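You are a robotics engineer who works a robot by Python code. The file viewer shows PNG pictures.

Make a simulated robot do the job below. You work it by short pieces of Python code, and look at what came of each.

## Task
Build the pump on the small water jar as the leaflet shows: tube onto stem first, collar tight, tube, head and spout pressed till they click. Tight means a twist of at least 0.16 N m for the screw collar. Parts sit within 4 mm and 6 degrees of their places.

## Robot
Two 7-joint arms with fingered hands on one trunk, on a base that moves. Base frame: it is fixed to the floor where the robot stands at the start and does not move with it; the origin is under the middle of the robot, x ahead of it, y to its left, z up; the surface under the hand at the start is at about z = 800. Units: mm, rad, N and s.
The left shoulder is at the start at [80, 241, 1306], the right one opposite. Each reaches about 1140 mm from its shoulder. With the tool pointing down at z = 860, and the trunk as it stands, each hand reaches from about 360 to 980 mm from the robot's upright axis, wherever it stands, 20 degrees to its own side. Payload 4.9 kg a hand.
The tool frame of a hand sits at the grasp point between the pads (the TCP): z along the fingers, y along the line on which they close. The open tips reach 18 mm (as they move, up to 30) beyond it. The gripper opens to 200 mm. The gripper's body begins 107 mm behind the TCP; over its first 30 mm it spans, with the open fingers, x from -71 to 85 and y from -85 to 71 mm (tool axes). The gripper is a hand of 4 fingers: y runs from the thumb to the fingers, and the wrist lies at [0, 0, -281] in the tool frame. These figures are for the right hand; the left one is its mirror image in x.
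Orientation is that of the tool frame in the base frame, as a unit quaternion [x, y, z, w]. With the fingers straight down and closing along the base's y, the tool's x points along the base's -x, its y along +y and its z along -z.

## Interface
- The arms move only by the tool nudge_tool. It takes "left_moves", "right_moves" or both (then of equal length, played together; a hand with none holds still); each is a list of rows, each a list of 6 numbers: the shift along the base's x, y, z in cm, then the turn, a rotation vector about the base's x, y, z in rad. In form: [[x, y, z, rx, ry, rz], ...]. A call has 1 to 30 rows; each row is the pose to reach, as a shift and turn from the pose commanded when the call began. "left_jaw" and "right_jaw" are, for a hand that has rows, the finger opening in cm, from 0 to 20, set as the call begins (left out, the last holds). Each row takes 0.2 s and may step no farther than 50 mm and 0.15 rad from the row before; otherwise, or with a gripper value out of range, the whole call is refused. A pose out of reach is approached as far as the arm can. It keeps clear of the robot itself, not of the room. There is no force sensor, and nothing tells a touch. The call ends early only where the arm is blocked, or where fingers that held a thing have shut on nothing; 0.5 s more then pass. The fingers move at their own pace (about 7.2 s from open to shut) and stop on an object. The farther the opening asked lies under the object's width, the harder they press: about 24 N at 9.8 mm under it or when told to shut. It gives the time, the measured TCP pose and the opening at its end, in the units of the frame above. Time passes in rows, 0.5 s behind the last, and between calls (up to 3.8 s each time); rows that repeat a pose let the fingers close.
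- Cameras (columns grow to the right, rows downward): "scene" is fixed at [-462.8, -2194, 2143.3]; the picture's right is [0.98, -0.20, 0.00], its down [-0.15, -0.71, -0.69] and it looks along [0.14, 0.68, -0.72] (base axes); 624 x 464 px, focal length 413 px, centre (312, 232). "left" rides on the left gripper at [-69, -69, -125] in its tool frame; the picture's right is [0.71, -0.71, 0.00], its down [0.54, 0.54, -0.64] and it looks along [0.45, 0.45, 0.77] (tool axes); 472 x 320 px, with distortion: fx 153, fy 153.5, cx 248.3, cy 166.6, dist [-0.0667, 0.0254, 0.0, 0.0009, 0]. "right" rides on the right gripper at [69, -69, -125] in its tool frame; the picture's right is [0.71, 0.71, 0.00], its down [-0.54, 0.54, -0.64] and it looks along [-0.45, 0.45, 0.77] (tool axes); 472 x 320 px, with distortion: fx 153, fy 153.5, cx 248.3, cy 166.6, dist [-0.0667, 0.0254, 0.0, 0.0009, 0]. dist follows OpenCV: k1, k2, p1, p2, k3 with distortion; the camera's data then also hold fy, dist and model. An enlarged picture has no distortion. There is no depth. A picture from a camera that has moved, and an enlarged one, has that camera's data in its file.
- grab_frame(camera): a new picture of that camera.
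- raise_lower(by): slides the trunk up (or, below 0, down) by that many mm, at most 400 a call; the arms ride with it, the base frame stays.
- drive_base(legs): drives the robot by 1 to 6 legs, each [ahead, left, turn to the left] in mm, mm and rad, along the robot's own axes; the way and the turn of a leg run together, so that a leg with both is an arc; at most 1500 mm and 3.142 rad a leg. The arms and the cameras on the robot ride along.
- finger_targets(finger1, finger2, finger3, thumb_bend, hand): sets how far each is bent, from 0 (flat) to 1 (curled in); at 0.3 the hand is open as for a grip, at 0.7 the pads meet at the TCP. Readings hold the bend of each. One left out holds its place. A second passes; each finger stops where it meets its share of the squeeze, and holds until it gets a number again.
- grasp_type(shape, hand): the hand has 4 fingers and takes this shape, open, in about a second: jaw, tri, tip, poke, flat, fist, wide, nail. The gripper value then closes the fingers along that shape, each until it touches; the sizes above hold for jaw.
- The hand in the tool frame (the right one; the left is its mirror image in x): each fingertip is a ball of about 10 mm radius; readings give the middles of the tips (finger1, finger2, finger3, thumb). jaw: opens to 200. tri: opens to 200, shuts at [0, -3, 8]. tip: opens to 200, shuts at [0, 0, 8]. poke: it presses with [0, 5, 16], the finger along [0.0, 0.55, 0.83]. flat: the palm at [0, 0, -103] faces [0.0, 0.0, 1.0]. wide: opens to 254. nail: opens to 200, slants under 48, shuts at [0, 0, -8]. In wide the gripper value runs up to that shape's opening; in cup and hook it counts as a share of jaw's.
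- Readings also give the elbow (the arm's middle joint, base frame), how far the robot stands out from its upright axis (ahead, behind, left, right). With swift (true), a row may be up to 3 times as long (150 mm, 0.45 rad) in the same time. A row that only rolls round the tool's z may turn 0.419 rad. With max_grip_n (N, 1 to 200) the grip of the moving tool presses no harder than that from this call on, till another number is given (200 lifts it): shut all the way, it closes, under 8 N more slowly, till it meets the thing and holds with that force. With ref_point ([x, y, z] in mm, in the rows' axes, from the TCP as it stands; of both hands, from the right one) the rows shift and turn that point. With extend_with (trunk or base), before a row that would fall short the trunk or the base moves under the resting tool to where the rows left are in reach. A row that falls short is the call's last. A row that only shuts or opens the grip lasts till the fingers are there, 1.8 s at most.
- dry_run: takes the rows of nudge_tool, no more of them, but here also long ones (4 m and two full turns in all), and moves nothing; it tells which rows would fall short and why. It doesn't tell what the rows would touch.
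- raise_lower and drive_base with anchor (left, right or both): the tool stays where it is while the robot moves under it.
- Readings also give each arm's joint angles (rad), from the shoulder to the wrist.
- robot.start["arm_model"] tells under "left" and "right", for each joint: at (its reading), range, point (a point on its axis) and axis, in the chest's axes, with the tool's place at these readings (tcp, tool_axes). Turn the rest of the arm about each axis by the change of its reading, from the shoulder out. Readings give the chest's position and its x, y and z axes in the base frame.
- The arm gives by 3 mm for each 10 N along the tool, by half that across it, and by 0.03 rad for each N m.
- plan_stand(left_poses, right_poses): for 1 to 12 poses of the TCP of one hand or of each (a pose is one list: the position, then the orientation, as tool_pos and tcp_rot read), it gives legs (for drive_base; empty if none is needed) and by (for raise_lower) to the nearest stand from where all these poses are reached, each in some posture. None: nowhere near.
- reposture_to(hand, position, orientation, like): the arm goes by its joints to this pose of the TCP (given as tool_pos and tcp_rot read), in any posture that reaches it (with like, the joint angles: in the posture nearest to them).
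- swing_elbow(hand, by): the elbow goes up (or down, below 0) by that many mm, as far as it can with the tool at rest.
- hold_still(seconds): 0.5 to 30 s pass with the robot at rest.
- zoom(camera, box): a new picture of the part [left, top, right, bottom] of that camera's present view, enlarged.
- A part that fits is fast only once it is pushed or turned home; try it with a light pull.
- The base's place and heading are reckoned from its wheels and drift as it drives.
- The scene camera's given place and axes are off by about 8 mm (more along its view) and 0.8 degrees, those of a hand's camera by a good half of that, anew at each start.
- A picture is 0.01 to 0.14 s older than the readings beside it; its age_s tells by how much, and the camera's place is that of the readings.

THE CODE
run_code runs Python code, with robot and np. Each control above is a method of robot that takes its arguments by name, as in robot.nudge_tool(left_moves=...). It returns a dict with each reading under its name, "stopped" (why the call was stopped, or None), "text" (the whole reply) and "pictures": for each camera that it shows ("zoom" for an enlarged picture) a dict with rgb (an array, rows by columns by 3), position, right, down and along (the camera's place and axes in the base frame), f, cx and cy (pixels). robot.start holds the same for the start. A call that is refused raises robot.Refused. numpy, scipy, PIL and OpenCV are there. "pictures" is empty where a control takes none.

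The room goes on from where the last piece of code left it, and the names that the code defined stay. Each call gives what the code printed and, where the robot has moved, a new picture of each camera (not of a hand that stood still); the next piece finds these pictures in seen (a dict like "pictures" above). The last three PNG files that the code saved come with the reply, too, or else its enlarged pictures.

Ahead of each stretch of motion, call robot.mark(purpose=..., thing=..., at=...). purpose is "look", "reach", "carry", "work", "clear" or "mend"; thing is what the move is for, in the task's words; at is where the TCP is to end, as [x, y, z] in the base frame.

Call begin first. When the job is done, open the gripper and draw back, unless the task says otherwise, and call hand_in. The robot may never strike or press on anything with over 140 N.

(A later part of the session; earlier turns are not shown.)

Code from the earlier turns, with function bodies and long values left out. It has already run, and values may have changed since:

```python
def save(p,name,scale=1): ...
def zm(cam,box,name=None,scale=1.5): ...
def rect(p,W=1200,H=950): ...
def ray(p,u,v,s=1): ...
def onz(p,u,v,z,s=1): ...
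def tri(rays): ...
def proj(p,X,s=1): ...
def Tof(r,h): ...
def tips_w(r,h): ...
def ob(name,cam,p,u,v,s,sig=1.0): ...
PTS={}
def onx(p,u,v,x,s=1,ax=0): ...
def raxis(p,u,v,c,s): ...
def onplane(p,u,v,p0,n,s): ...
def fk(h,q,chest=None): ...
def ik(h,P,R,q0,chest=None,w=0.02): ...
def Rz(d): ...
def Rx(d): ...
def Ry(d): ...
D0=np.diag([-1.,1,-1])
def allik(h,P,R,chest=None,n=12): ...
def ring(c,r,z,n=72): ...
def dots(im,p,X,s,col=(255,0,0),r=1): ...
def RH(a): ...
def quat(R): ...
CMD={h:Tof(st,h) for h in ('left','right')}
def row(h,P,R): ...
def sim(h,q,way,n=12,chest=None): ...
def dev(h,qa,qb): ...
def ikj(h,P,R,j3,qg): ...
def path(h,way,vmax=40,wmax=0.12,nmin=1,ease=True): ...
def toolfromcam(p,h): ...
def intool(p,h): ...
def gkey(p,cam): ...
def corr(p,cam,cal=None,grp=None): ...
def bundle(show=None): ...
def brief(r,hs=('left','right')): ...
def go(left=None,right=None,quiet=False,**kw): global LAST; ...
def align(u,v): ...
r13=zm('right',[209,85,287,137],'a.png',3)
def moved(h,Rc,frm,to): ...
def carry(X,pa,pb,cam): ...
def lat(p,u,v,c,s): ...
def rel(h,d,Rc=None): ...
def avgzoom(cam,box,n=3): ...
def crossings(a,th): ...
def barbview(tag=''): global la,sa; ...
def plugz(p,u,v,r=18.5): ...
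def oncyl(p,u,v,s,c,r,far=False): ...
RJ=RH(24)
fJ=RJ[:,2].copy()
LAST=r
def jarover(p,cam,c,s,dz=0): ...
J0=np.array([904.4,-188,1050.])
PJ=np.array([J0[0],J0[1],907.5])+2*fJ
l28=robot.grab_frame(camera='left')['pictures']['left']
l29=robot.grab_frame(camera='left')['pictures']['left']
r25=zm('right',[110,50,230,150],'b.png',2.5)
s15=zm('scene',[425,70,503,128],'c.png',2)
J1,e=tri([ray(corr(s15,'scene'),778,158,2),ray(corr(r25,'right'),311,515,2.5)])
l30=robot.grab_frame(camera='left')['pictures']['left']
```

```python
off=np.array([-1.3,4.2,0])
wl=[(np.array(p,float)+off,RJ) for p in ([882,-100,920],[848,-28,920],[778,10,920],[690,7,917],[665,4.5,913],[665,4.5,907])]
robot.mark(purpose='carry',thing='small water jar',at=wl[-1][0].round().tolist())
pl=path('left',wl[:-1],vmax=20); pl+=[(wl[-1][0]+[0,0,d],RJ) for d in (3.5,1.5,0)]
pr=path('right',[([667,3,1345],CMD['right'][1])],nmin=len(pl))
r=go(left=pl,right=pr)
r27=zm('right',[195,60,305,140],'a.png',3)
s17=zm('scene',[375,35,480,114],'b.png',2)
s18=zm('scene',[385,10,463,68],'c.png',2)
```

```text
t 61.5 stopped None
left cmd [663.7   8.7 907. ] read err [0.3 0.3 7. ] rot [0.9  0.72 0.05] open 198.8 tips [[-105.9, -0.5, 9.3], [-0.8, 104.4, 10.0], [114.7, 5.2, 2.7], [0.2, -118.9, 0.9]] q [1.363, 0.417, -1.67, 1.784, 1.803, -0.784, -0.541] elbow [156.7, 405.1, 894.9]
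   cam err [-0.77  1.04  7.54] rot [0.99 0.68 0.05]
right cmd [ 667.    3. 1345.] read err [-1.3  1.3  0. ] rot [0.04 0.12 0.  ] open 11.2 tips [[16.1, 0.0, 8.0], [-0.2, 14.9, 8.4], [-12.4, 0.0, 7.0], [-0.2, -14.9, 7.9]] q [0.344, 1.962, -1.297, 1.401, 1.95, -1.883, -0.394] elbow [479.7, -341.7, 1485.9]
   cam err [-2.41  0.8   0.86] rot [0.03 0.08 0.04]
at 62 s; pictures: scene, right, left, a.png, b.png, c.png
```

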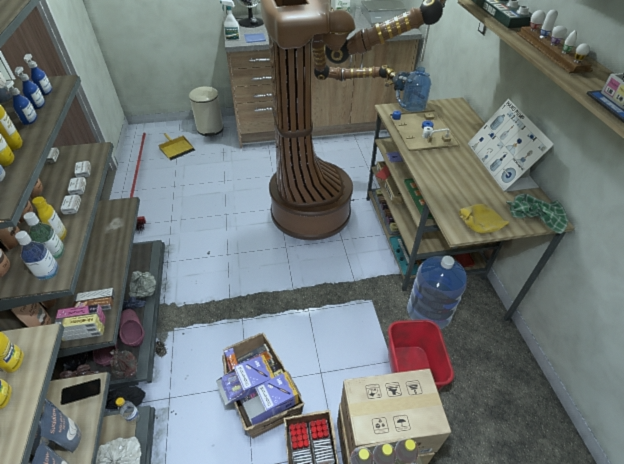

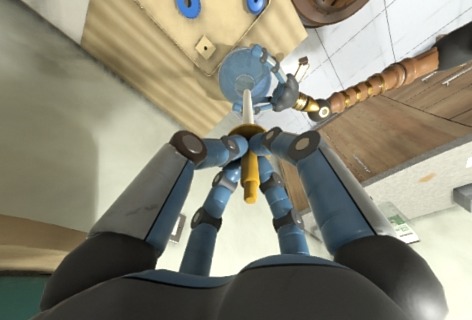

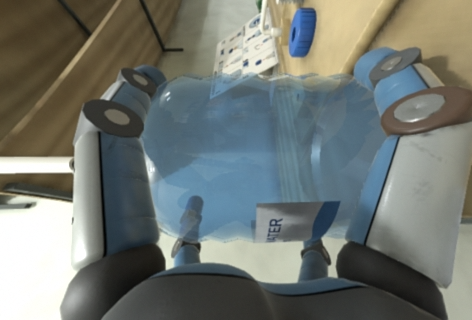

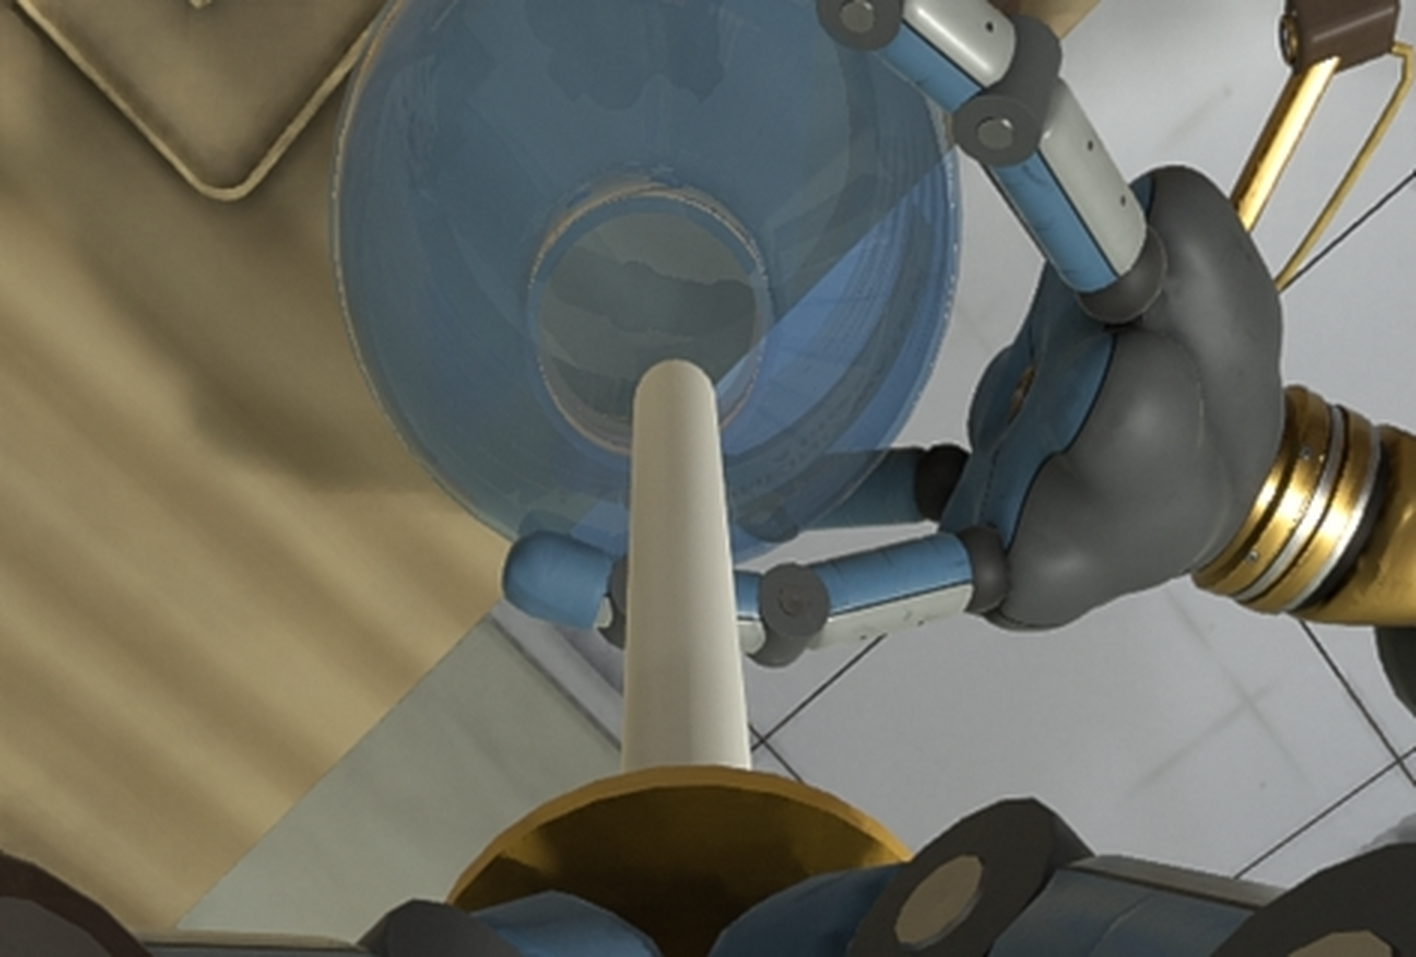

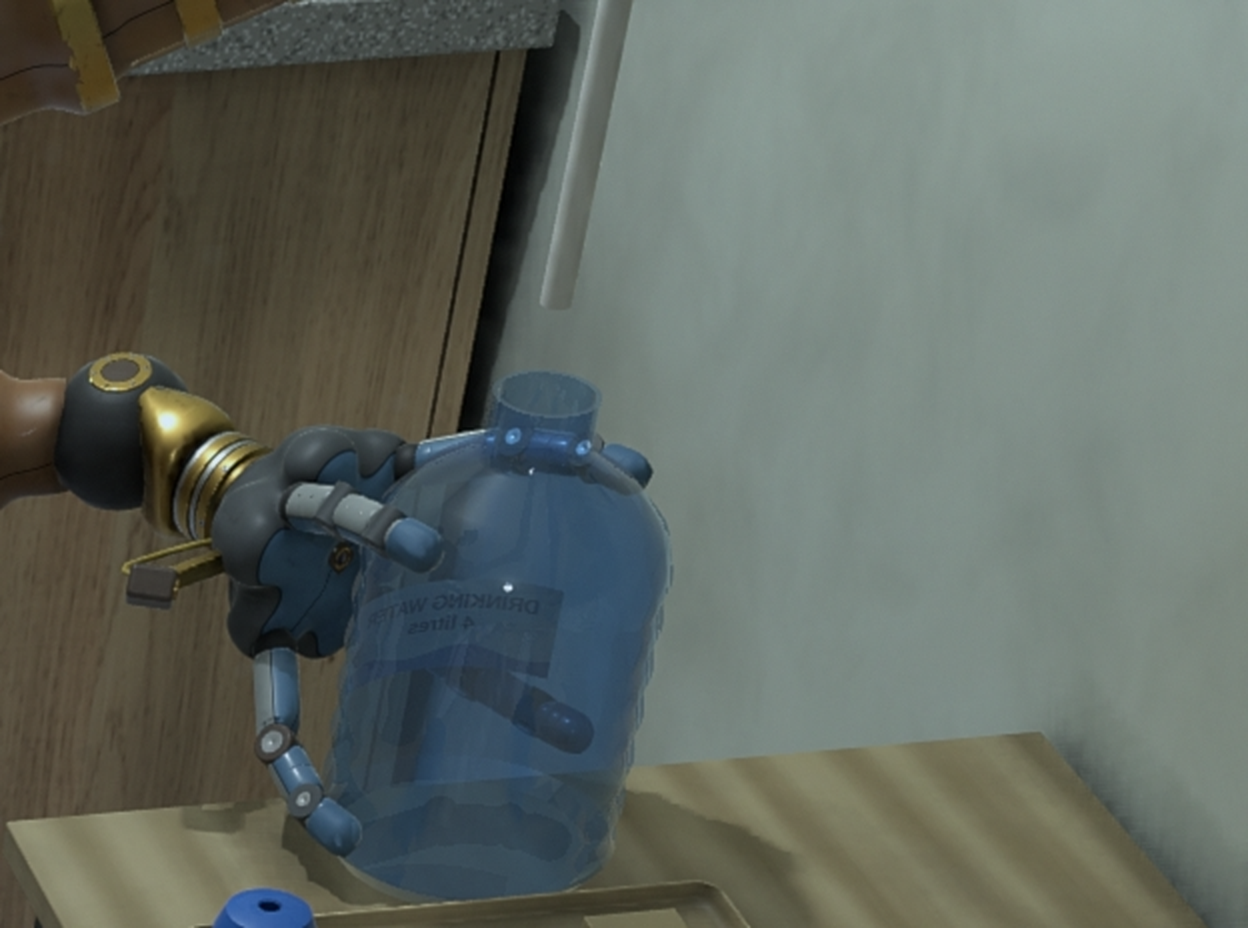

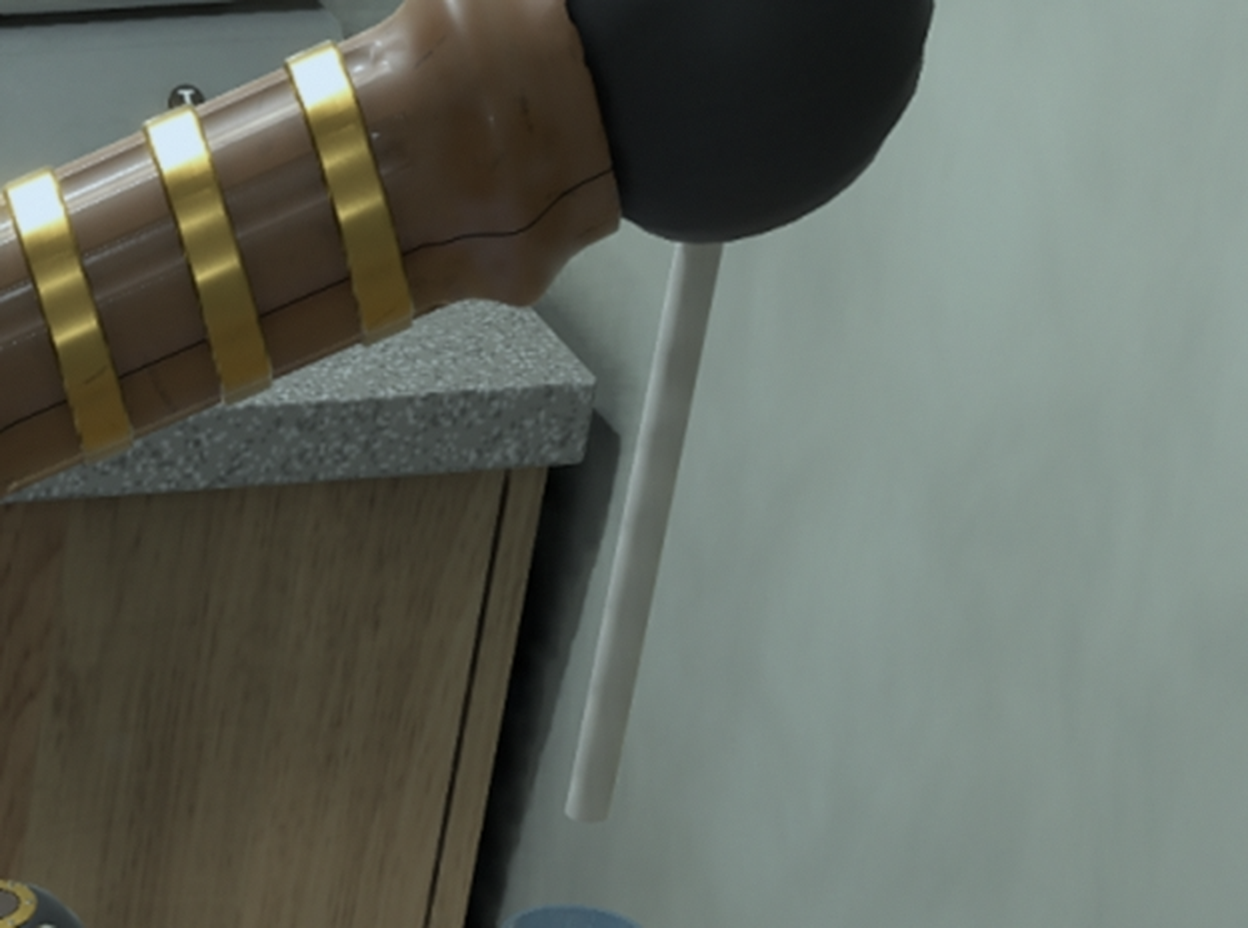

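```python
J2,e=tri([ray(corr(s17,'scene'),547,394,2),ray(corr(r27,'right'),650,327,3)]);print(J2,e)
print('tube end',tri([ray(corr(s18,'scene'),586,812,2),ray(corr(r27,'right'),674,404,3)]))
l31=seen['left'];L31=corr(l31,'left')
save(jarover(l31,'left',J2,3),'a.png')
r28=zm('right',[190,15,310,120]);save(jarover(r28,'right',J2,3),'b.png')
s19=zm('scene',[378,62,456,120]);save(jarover(s19,'scene',J2,2),'c.png')
print(LAST['chest axes'])
```

```text
[ 664.47   -1.23 1051.4 ] [0.8, 0.8]
tube end (array([ 663.43,    5.53, 1095.06]), [0.1, 0.1])
[[1.0, -0.0001, -0.0032], [0.0001, 1.0, -0.0004], [0.0032, 0.0004, 1.0]]
at 62 s; pictures: a.png, b.png, c.png
```

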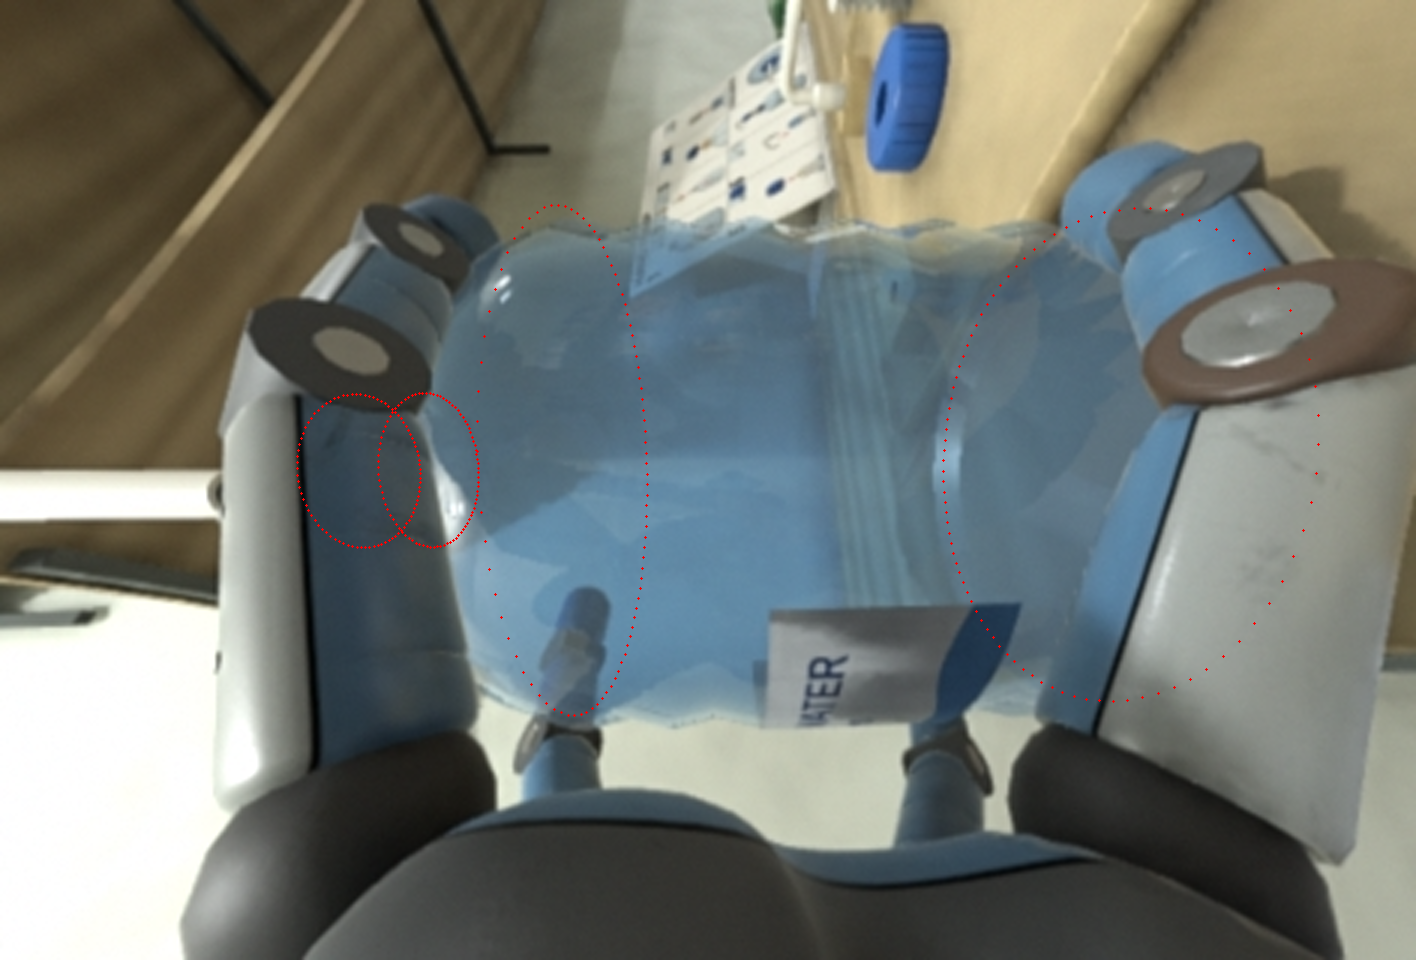

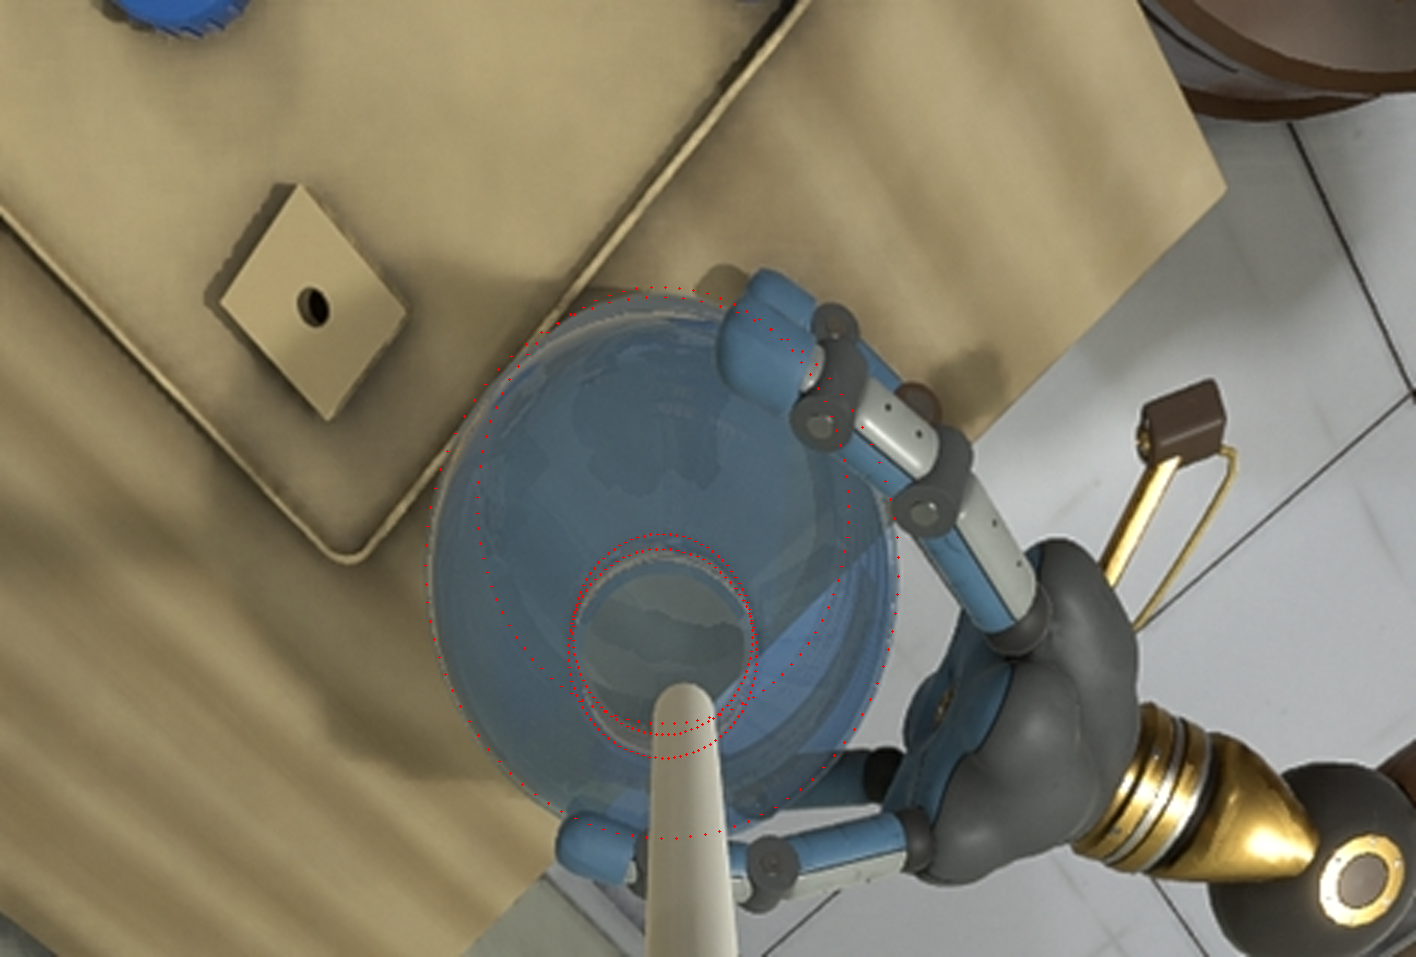

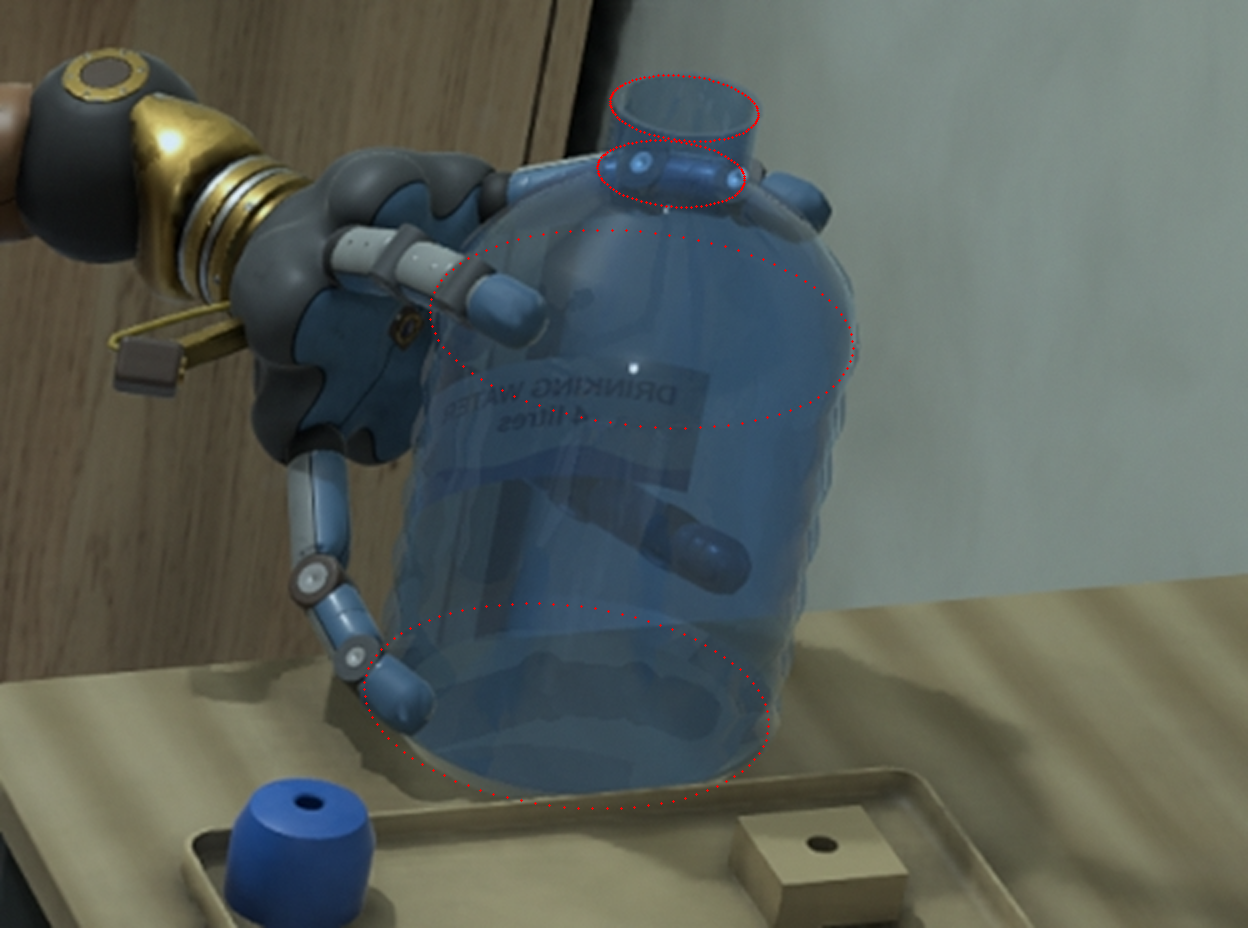

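```python
robot.mark(purpose='carry',thing='stem with tube',at=[670,-1,1072])
Rr=CMD['right'][1]
pr=path('right',[([670,-0.8,1305],Rr),([670.3,-0.8,1108],Rr)],vmax=26)
pl=[rel('left',[0,0,min(5,1.5*(i+1))]) for i in range(len(pr))]
r=go(left=pl,right=pr)
r29=zm('right',[200,85,296,150],'a.png',3)
s20=zm('scene',[405,55,437,79],'b.png',2)
l32=zm('left',[0,110,160,220],'c.png',2)
```

```text
t 64.2 stopped None
left cmd [663.7   8.7 912. ] read err [-0.9  2.   3.1] rot [0.7  0.41 0.07] open 198.7 tips [[-104.7, -0.7, 9.0], [0.6, 104.1, 9.8], [115.0, 5.3, 3.1], [0.2, -118.9, 0.9]] q [1.37, 0.412, -1.672, 1.789, 1.806, -0.789, -0.548] elbow [155.2, 404.6, 890.8]
   cam err [-2.25 -0.03  3.64] rot [ 0.67  0.49 -0.1 ]
right cmd [ 670.3   -0.8 1108. ] read err [-1.5 -0.3  1.6] rot [0.04 0.12 0.  ] open 11.2 tips [[16.1, 0.0, 8.0], [-0.2, 14.9, 8.4], [-12.4, 0.0, 7.0], [-0.2, -14.9, 7.9]] q [0.417, 1.705, -1.51, 1.663, 1.73, -1.613, -0.316] elbow [504.7, -382.0, 1367.9]
   cam err [-2.48  0.12  3.14] rot [0.04 0.01 0.04]
at 64 s; pictures: scene, right, a.png, b.png, c.png
```

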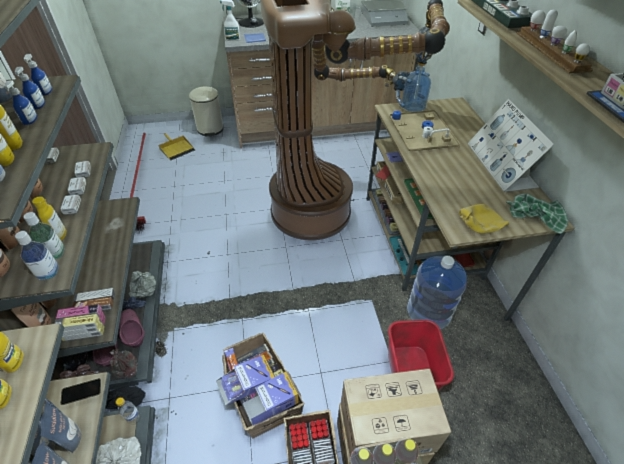

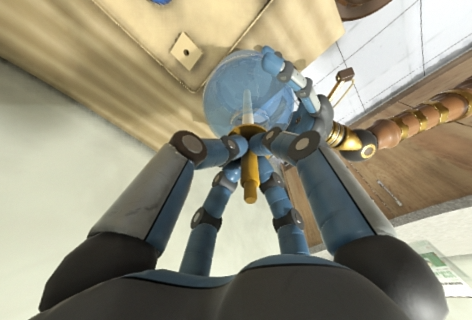

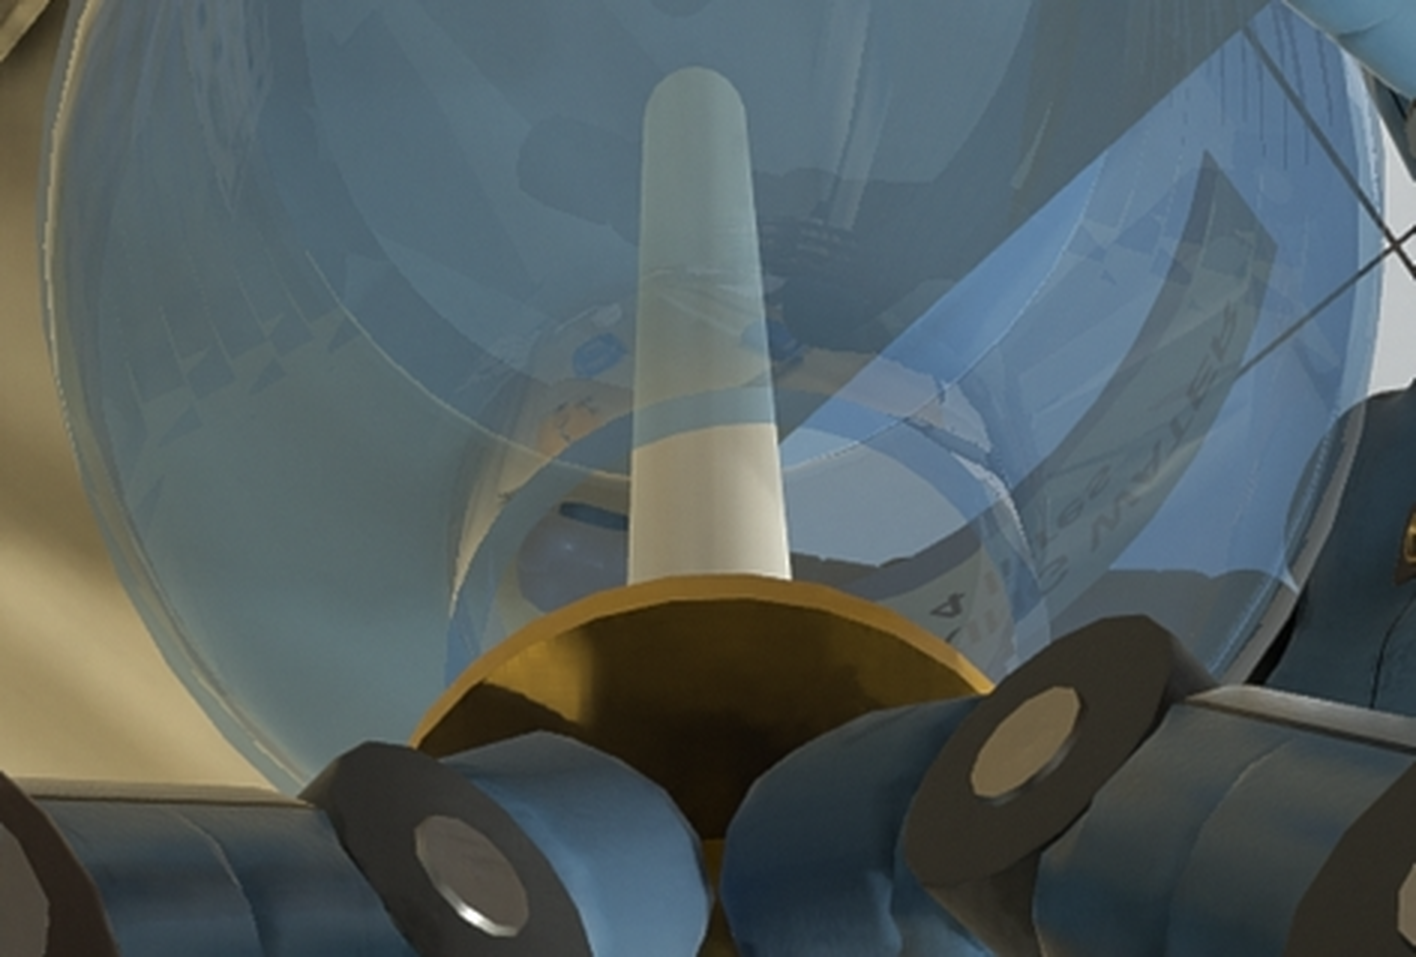

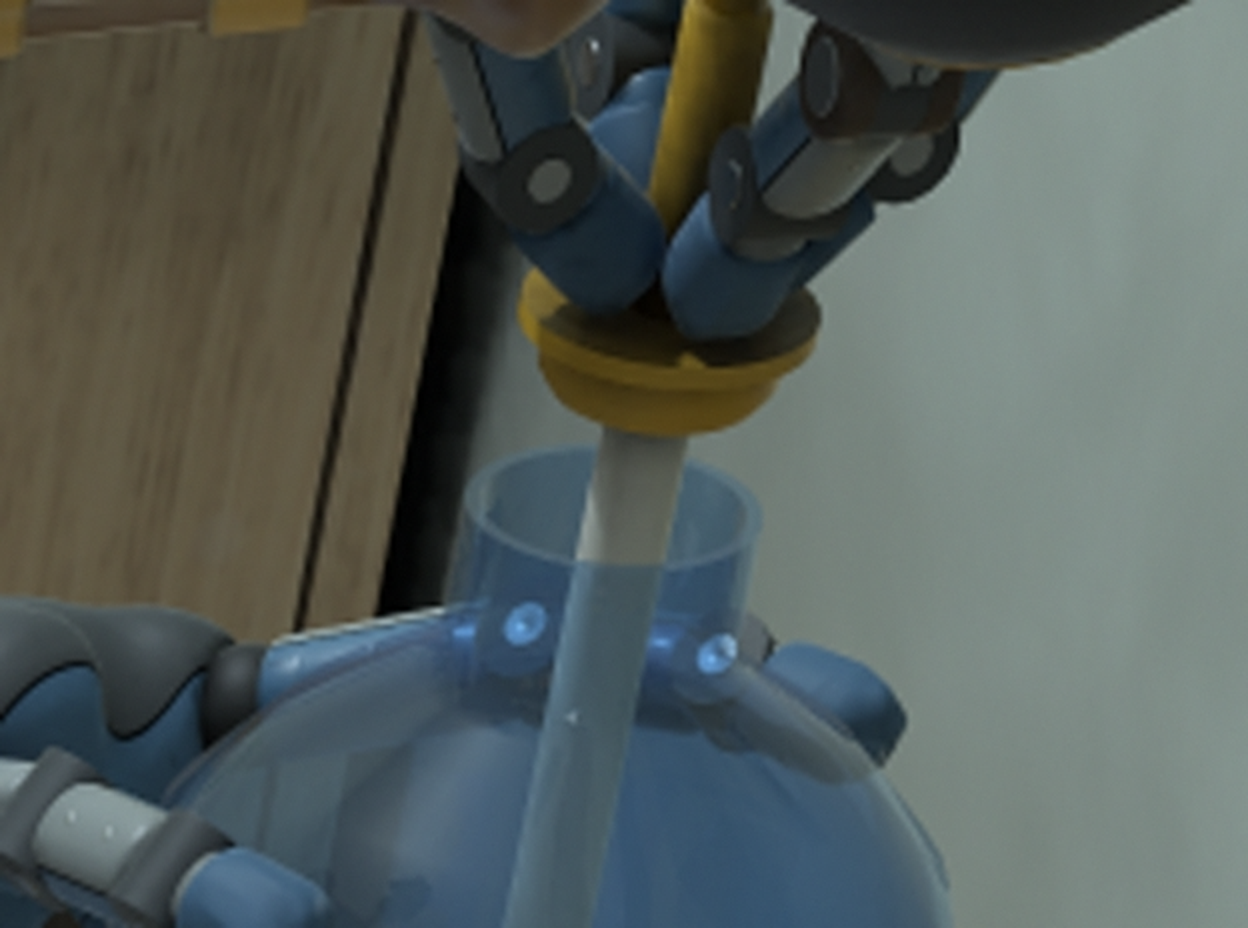

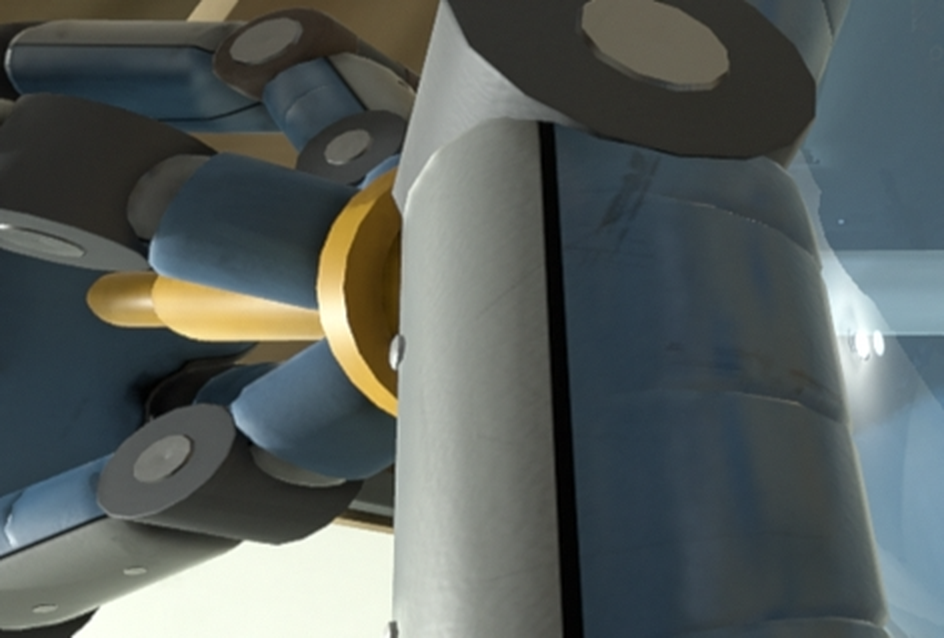

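```python
def circ(P):
    P=np.array(P);A=np.c_[2*P[:,:2],np.ones(len(P))];s=np.linalg.lstsq(A,(P[:,:2]**2).sum(1),rcond=None)[0]
    r=np.sqrt(s[2]+s[0]**2+s[1]**2);return s[:2],round(float(r),2),round(float(np.std(np.linalg.norm(P[:,:2]-s[:2],axis=1))),2)
R29=corr(r29,'right')
for z in (1049,1051,1053):
    c=circ([onz(R29,u,v,z,3) for u,v in [(446,660),(1052,645),(635,407),(775,387),(1000,505),(500,503)]]);print(z,c,onz(corr(s20,'scene'),614,509,z,2))
Bn=carry(PTS['barb4'],r13,r29,'right');print('stem at barb level',Bn)
n1,a1=lat(corr(s20,'scene'),630.5,509,Bn,2);n2,a2=lat(corr(l32,'left'),920,292,Bn,2);n3,a3=lat(R29,710,575,Bn,3)
print(Bn[:2]+np.linalg.lstsq(np.array([n1,n2,n3]),[a1,a2,a3],rcond=None)[0],a1,a2,a3)
```

```text
1049 (array([665.39,   3.82]), 27.7, 0.12) [ 666.85    5.26 1049.  ]
1051 (array([664.72,   3.05]), 27.4, 0.11) [ 664.8     1.26 1051.  ]
1053 (array([664.04,   2.27]), 27.09, 0.11) [ 662.75   -2.74 1053.  ]
stem at barb level [ 666.86    0.72 1056.64]
[667.04   0.25] 0.8707192816297566 0.45852847095519106 -0.058787517197363436
at 64 s; pictures: none, as the robot has not moved
```

```python
JM=np.array([664.9,3.0,1050.3])
robot.mark(purpose='carry',thing='stem with tube',at=[668,2,1071])
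r=go(right=[rel('right',d) for d in ([-1.2,1.3,-4],[-2.4,2.5,-10],[-2.4,2.5,-17],[-2.4,2.5,-23],[-2.4,2.5,-29],[-2.4,2.5,-33],[-2.4,2.5,-36],[-2.4,2.5,-37.5])])
r30=zm('right',[200,85,296,150],'a.png',2)
s21=zm('scene',[405,58,437,82],'b.png',1.5)
```

```text
t 66.3 stopped None
right cmd [ 667.9    1.7 1070.5] read err [-1.4  1.   3.4] rot [ 0.04  0.01 -0.  ] open 9.9 tips [[16.1, 0.0, 8.0], [-0.2, 14.9, 8.4], [-12.4, 0.0, 7.0], [-0.2, -14.9, 7.9]] q [0.414, 1.656, -1.541, 1.681, 1.677, -1.587, -0.302] elbow [503.1, -383.6, 1344.9]
   cam err [-2.88  0.06  5.35] rot [-0.02 -0.07 -0.06]
at 66 s; pictures: scene, right, a.png, b.png
```

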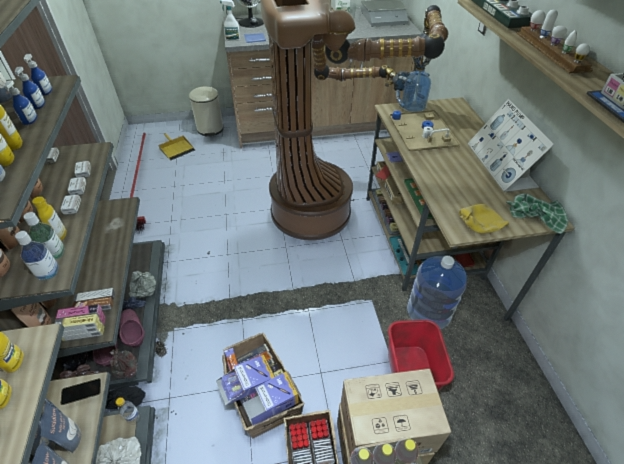

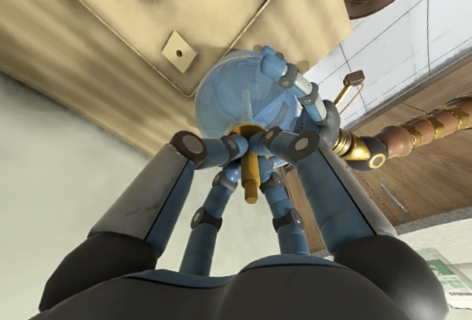

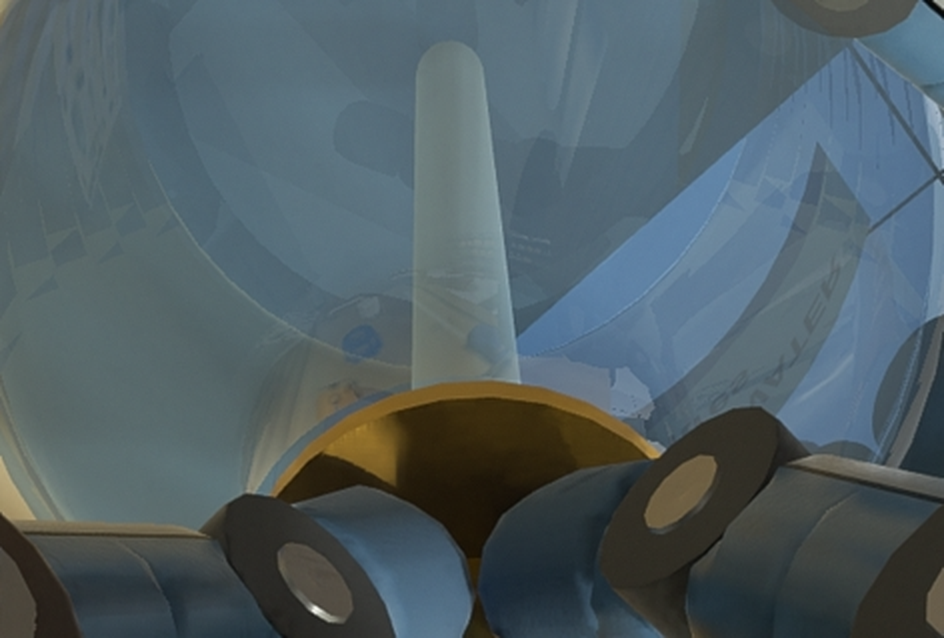

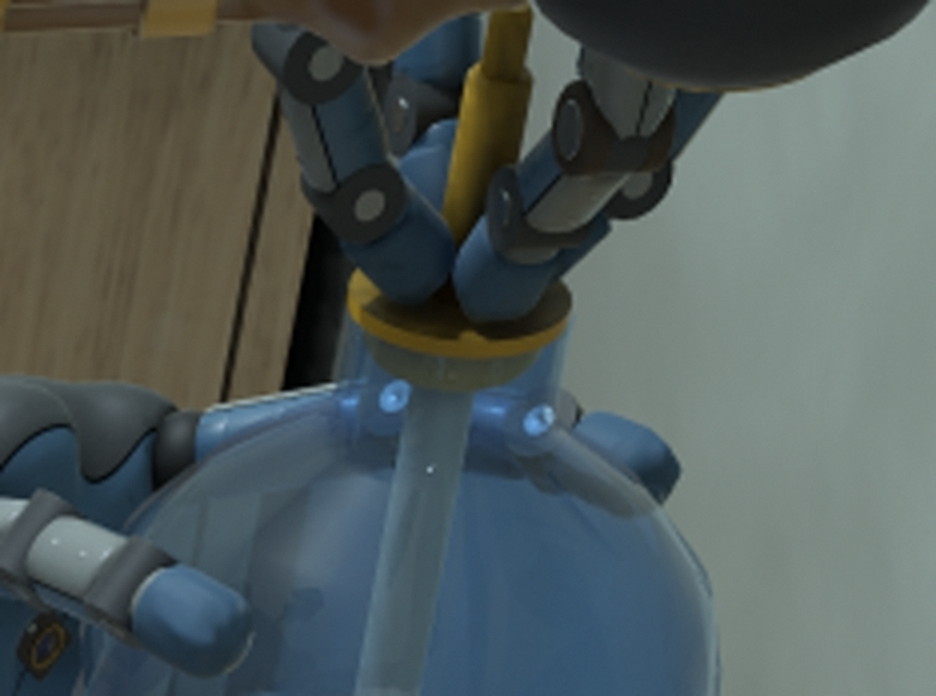

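```python
def Y_(d): return Rz(d)@D0
def chain(h,*segs):
    c0=CMD[h];out=[]
    for s in segs:
        p=s(); out+=p; CMD[h]=p[-1]
    CMD[h]=c0; return out
ROFF=np.array([2.1,-0.6,0])
C=PTS['collar'].copy()
robot.mark(purpose='clear',thing='stem',at=[668,2,1160])
go(right=[rel('right',[0,0,1]),rel('right',[0,0,2.5]),rel('right',[0,0,5])]+[rel('right',[0,0,z]) for z in (14,32,55,76,90)],right_jaw=9.2,quiet=True)
r31=zm('right',[200,85,296,165],'a.png',2)
s22=zm('scene',[405,52,437,76],'b.png',1.5)
robot.mark(purpose='reach',thing='collar',at=[657,-246,827])
r=go(right=path('right',[([662,-90,1160],Y_(25)),([657,-205,1080],Y_(65)),(np.r_[C[:2],900]+ROFF,Y_(111))],vmax=32,wmax=0.13))
r32=zm('right',[190,85,310,205],'c.png',3)
print(proj(corr(r32,'right'),C,3))
```

```text
t 74.9 stopped None
right cmd [ 657.44 -246.    900.  ] read err [-0.74 -0.7  -1.3 ] rot [ 0.    0.   -0.13] open 93.2 tips [[56.1, 0.0, 7.8], [0.1, 55.6, 7.5], [-56.2, -0.1, 8.0], [-0.2, -56.0, 8.8]] q [0.897, 1.417, -1.719, 1.843, 1.381, -1.47, -2.538] elbow [384.8, -561.0, 1232.6]
   cam err [-0.47 -1.87 -0.15] rot [-0.01  0.1  -0.04]
[683.21 359.78]
at 75 s; pictures: scene, right, a.png, b.png, c.png
```

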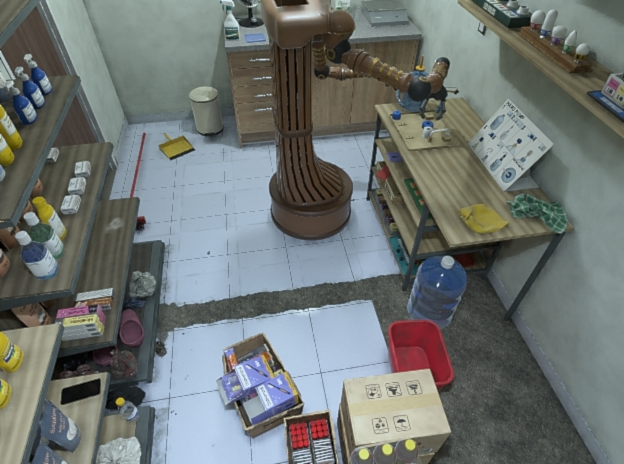

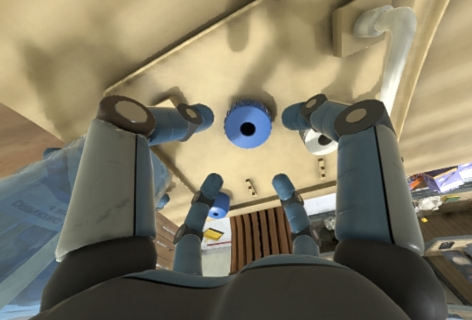

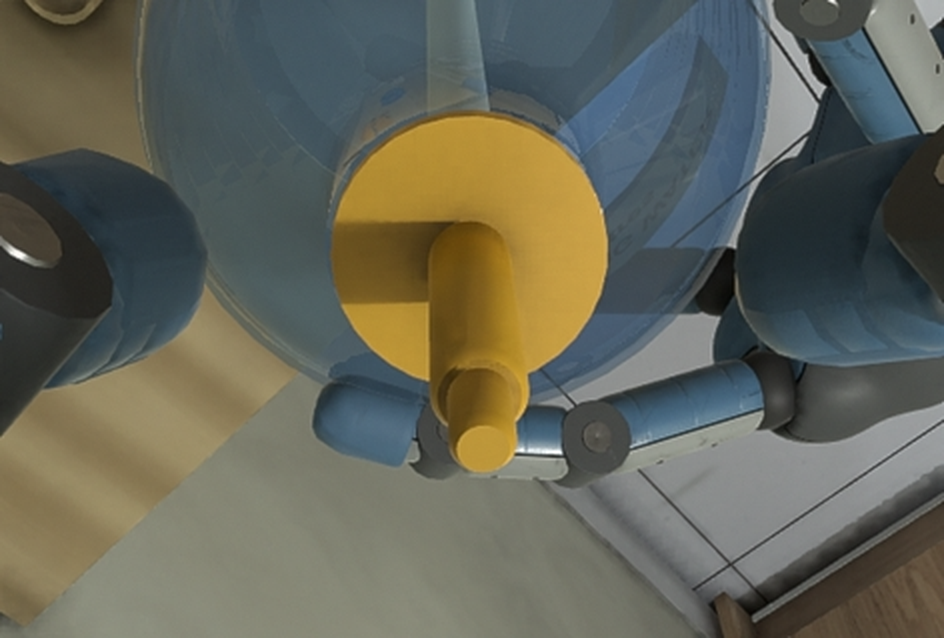

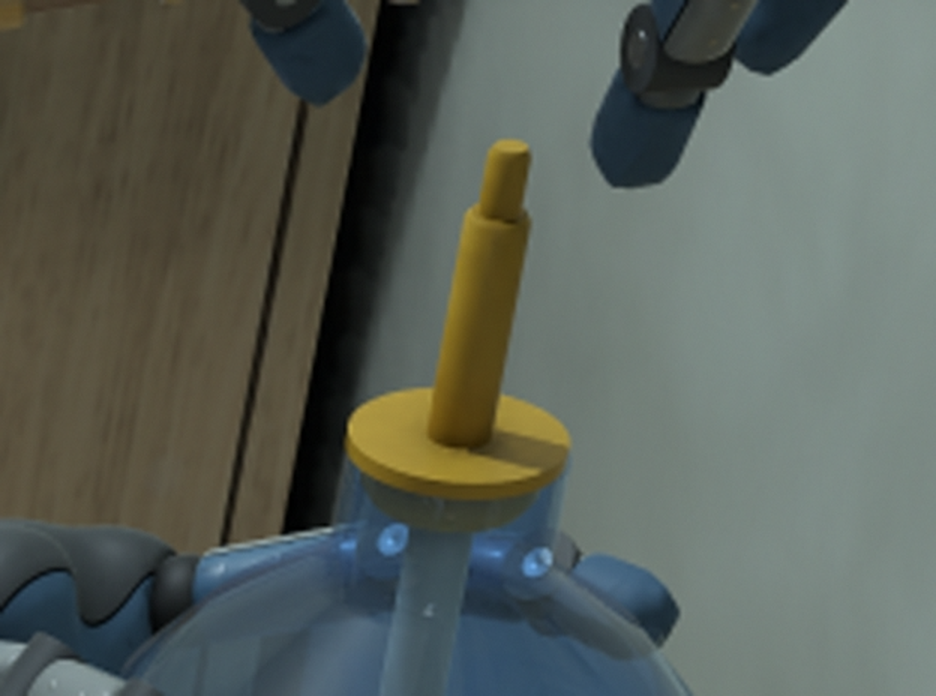

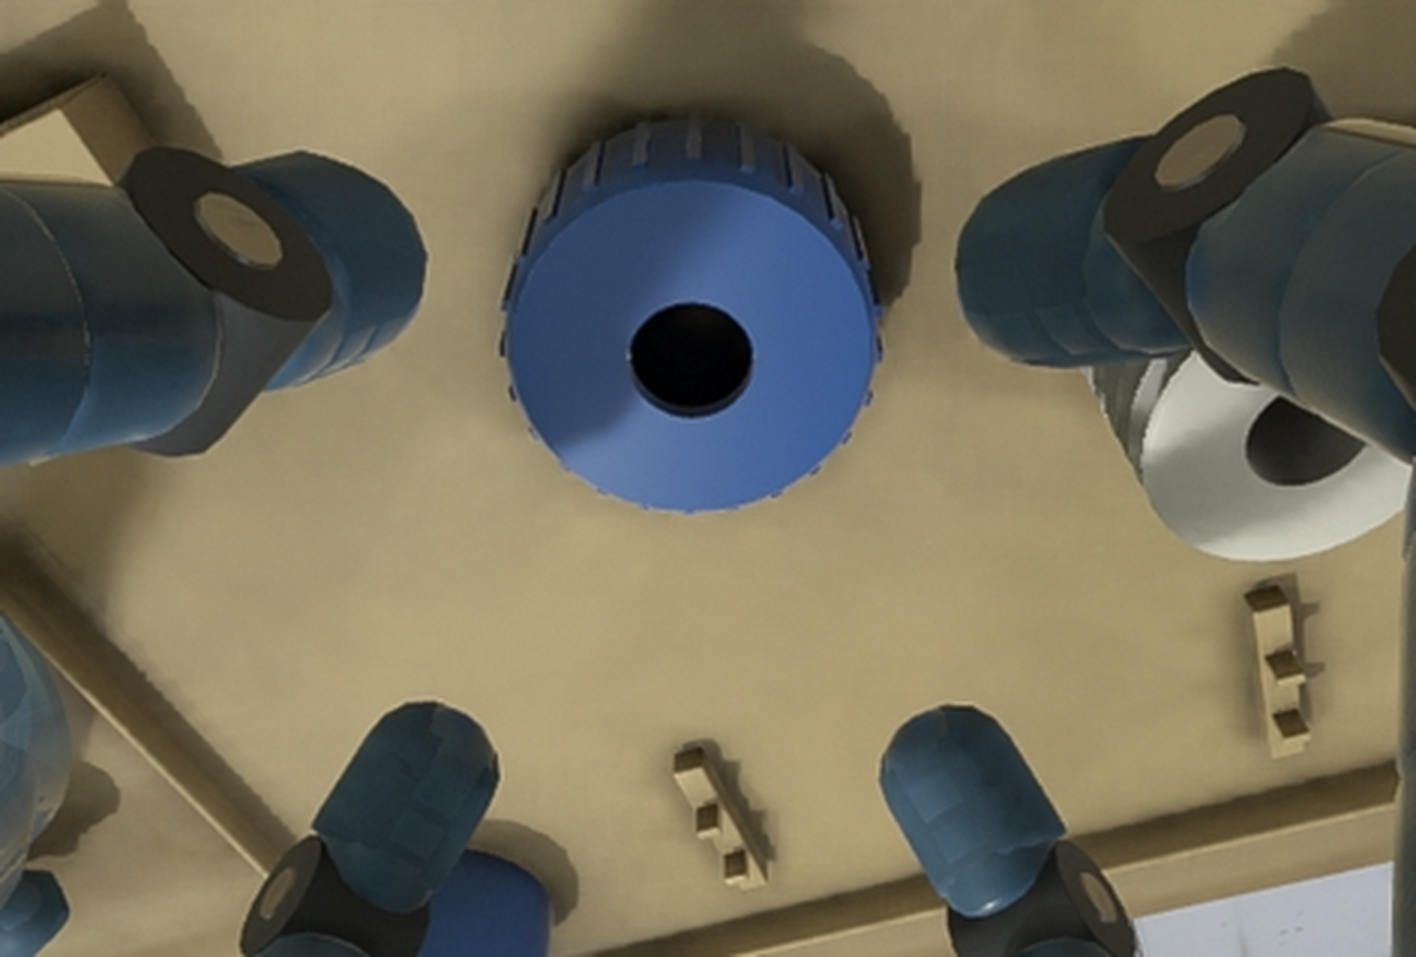

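```python
sp1=zm('right',[320,0,440,130],'a.png',3)
ob('collar','right',r32,691,361,3,.5);ob('bellows','right',r32,1308,436,3,1.5)
for n,cam,p,u,v,s,sg in [('S5top','right',r31,484,449,2,.5),('S5top','scene',s22,511,146,1.5,.8),('S5fl','right',r31,469,259,2,.8),('S5fl','scene',s22,459,436,1.5,.8)]: ob(n,cam,p,u,v,s,sg)
bundle(show=['collar','bellows','head','S5top','S5fl'])
def inhand(p,u,v,s,zt,h='right'):
    o,d=ray(corr(intool(p,h),h),u,v,s); return o+d*(zt-o[2])/d[2]
pa,Ra=toolfromcam(r32,'right')
ct=inhand(r32,691,361,3,pa[2]-830.5);d=Ra@ct;print(ct,d)
tgt=CMD['right'][0]+[d[0],d[1],0];tgt[2]=826.8
go(right=path('right',[(tgt,Y_(111))],vmax=22),right_jaw=8.4,quiet=True)
r33=zm('right',[190,100,310,220],'b.png',2)
r=go(right=[CMD['right']]*2,right_jaw=4,max_grip_n=14)
r34=zm('right',[190,100,310,220],'c.png',3)
```

```text
S5fl [ 663.42    1.6  1055.46] [0.75 1.15 0.9 ]
S5top [ 662.7     2.81 1126.53] [0.82 1.22 0.96]
bellows [ 615.65 -335.02  854.89] [0.5  0.47 0.57]
collar [ 655.24 -245.77  830.58] [0.46 0.44 0.55]
head [ 511.99 -108.56  844.4 ] [0.5  0.53 0.6 ]
scene [ 2.82 -1.59 -9.8 ] [-0.34  0.27  0.01]
right [0.71 0.62 5.51] [-0.45 -0.07 -0.42]
left [-0.88 -2.38  3.75] [ 0.34 -0.06  0.05]
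rms 0.5042767738189121 pose max 1.3 []
[-2.14  1.36 69.35] [ -2.15   1.5  -69.34]
t 77.9 stopped None
right cmd [ 655.29 -244.5   826.8 ] read err [-2.89 -0.1   0.3 ] rot [ 0.    0.   -0.13] open 60.5 tips [[40.4, 0.0, 7.7], [-0.2, 39.6, 8.1], [-38.4, -0.7, 8.0], [-0.3, -39.3, 8.4]] q [0.887, 1.34, -1.81, 1.792, 1.288, -1.396, -2.548] elbow [384.5, -549.4, 1194.1]
   cam err [-1.21 -0.28  2.67] rot [ 0.08  0.14 -0.04]
at 78 s; pictures: scene, right, a.png, b.png, c.png
```

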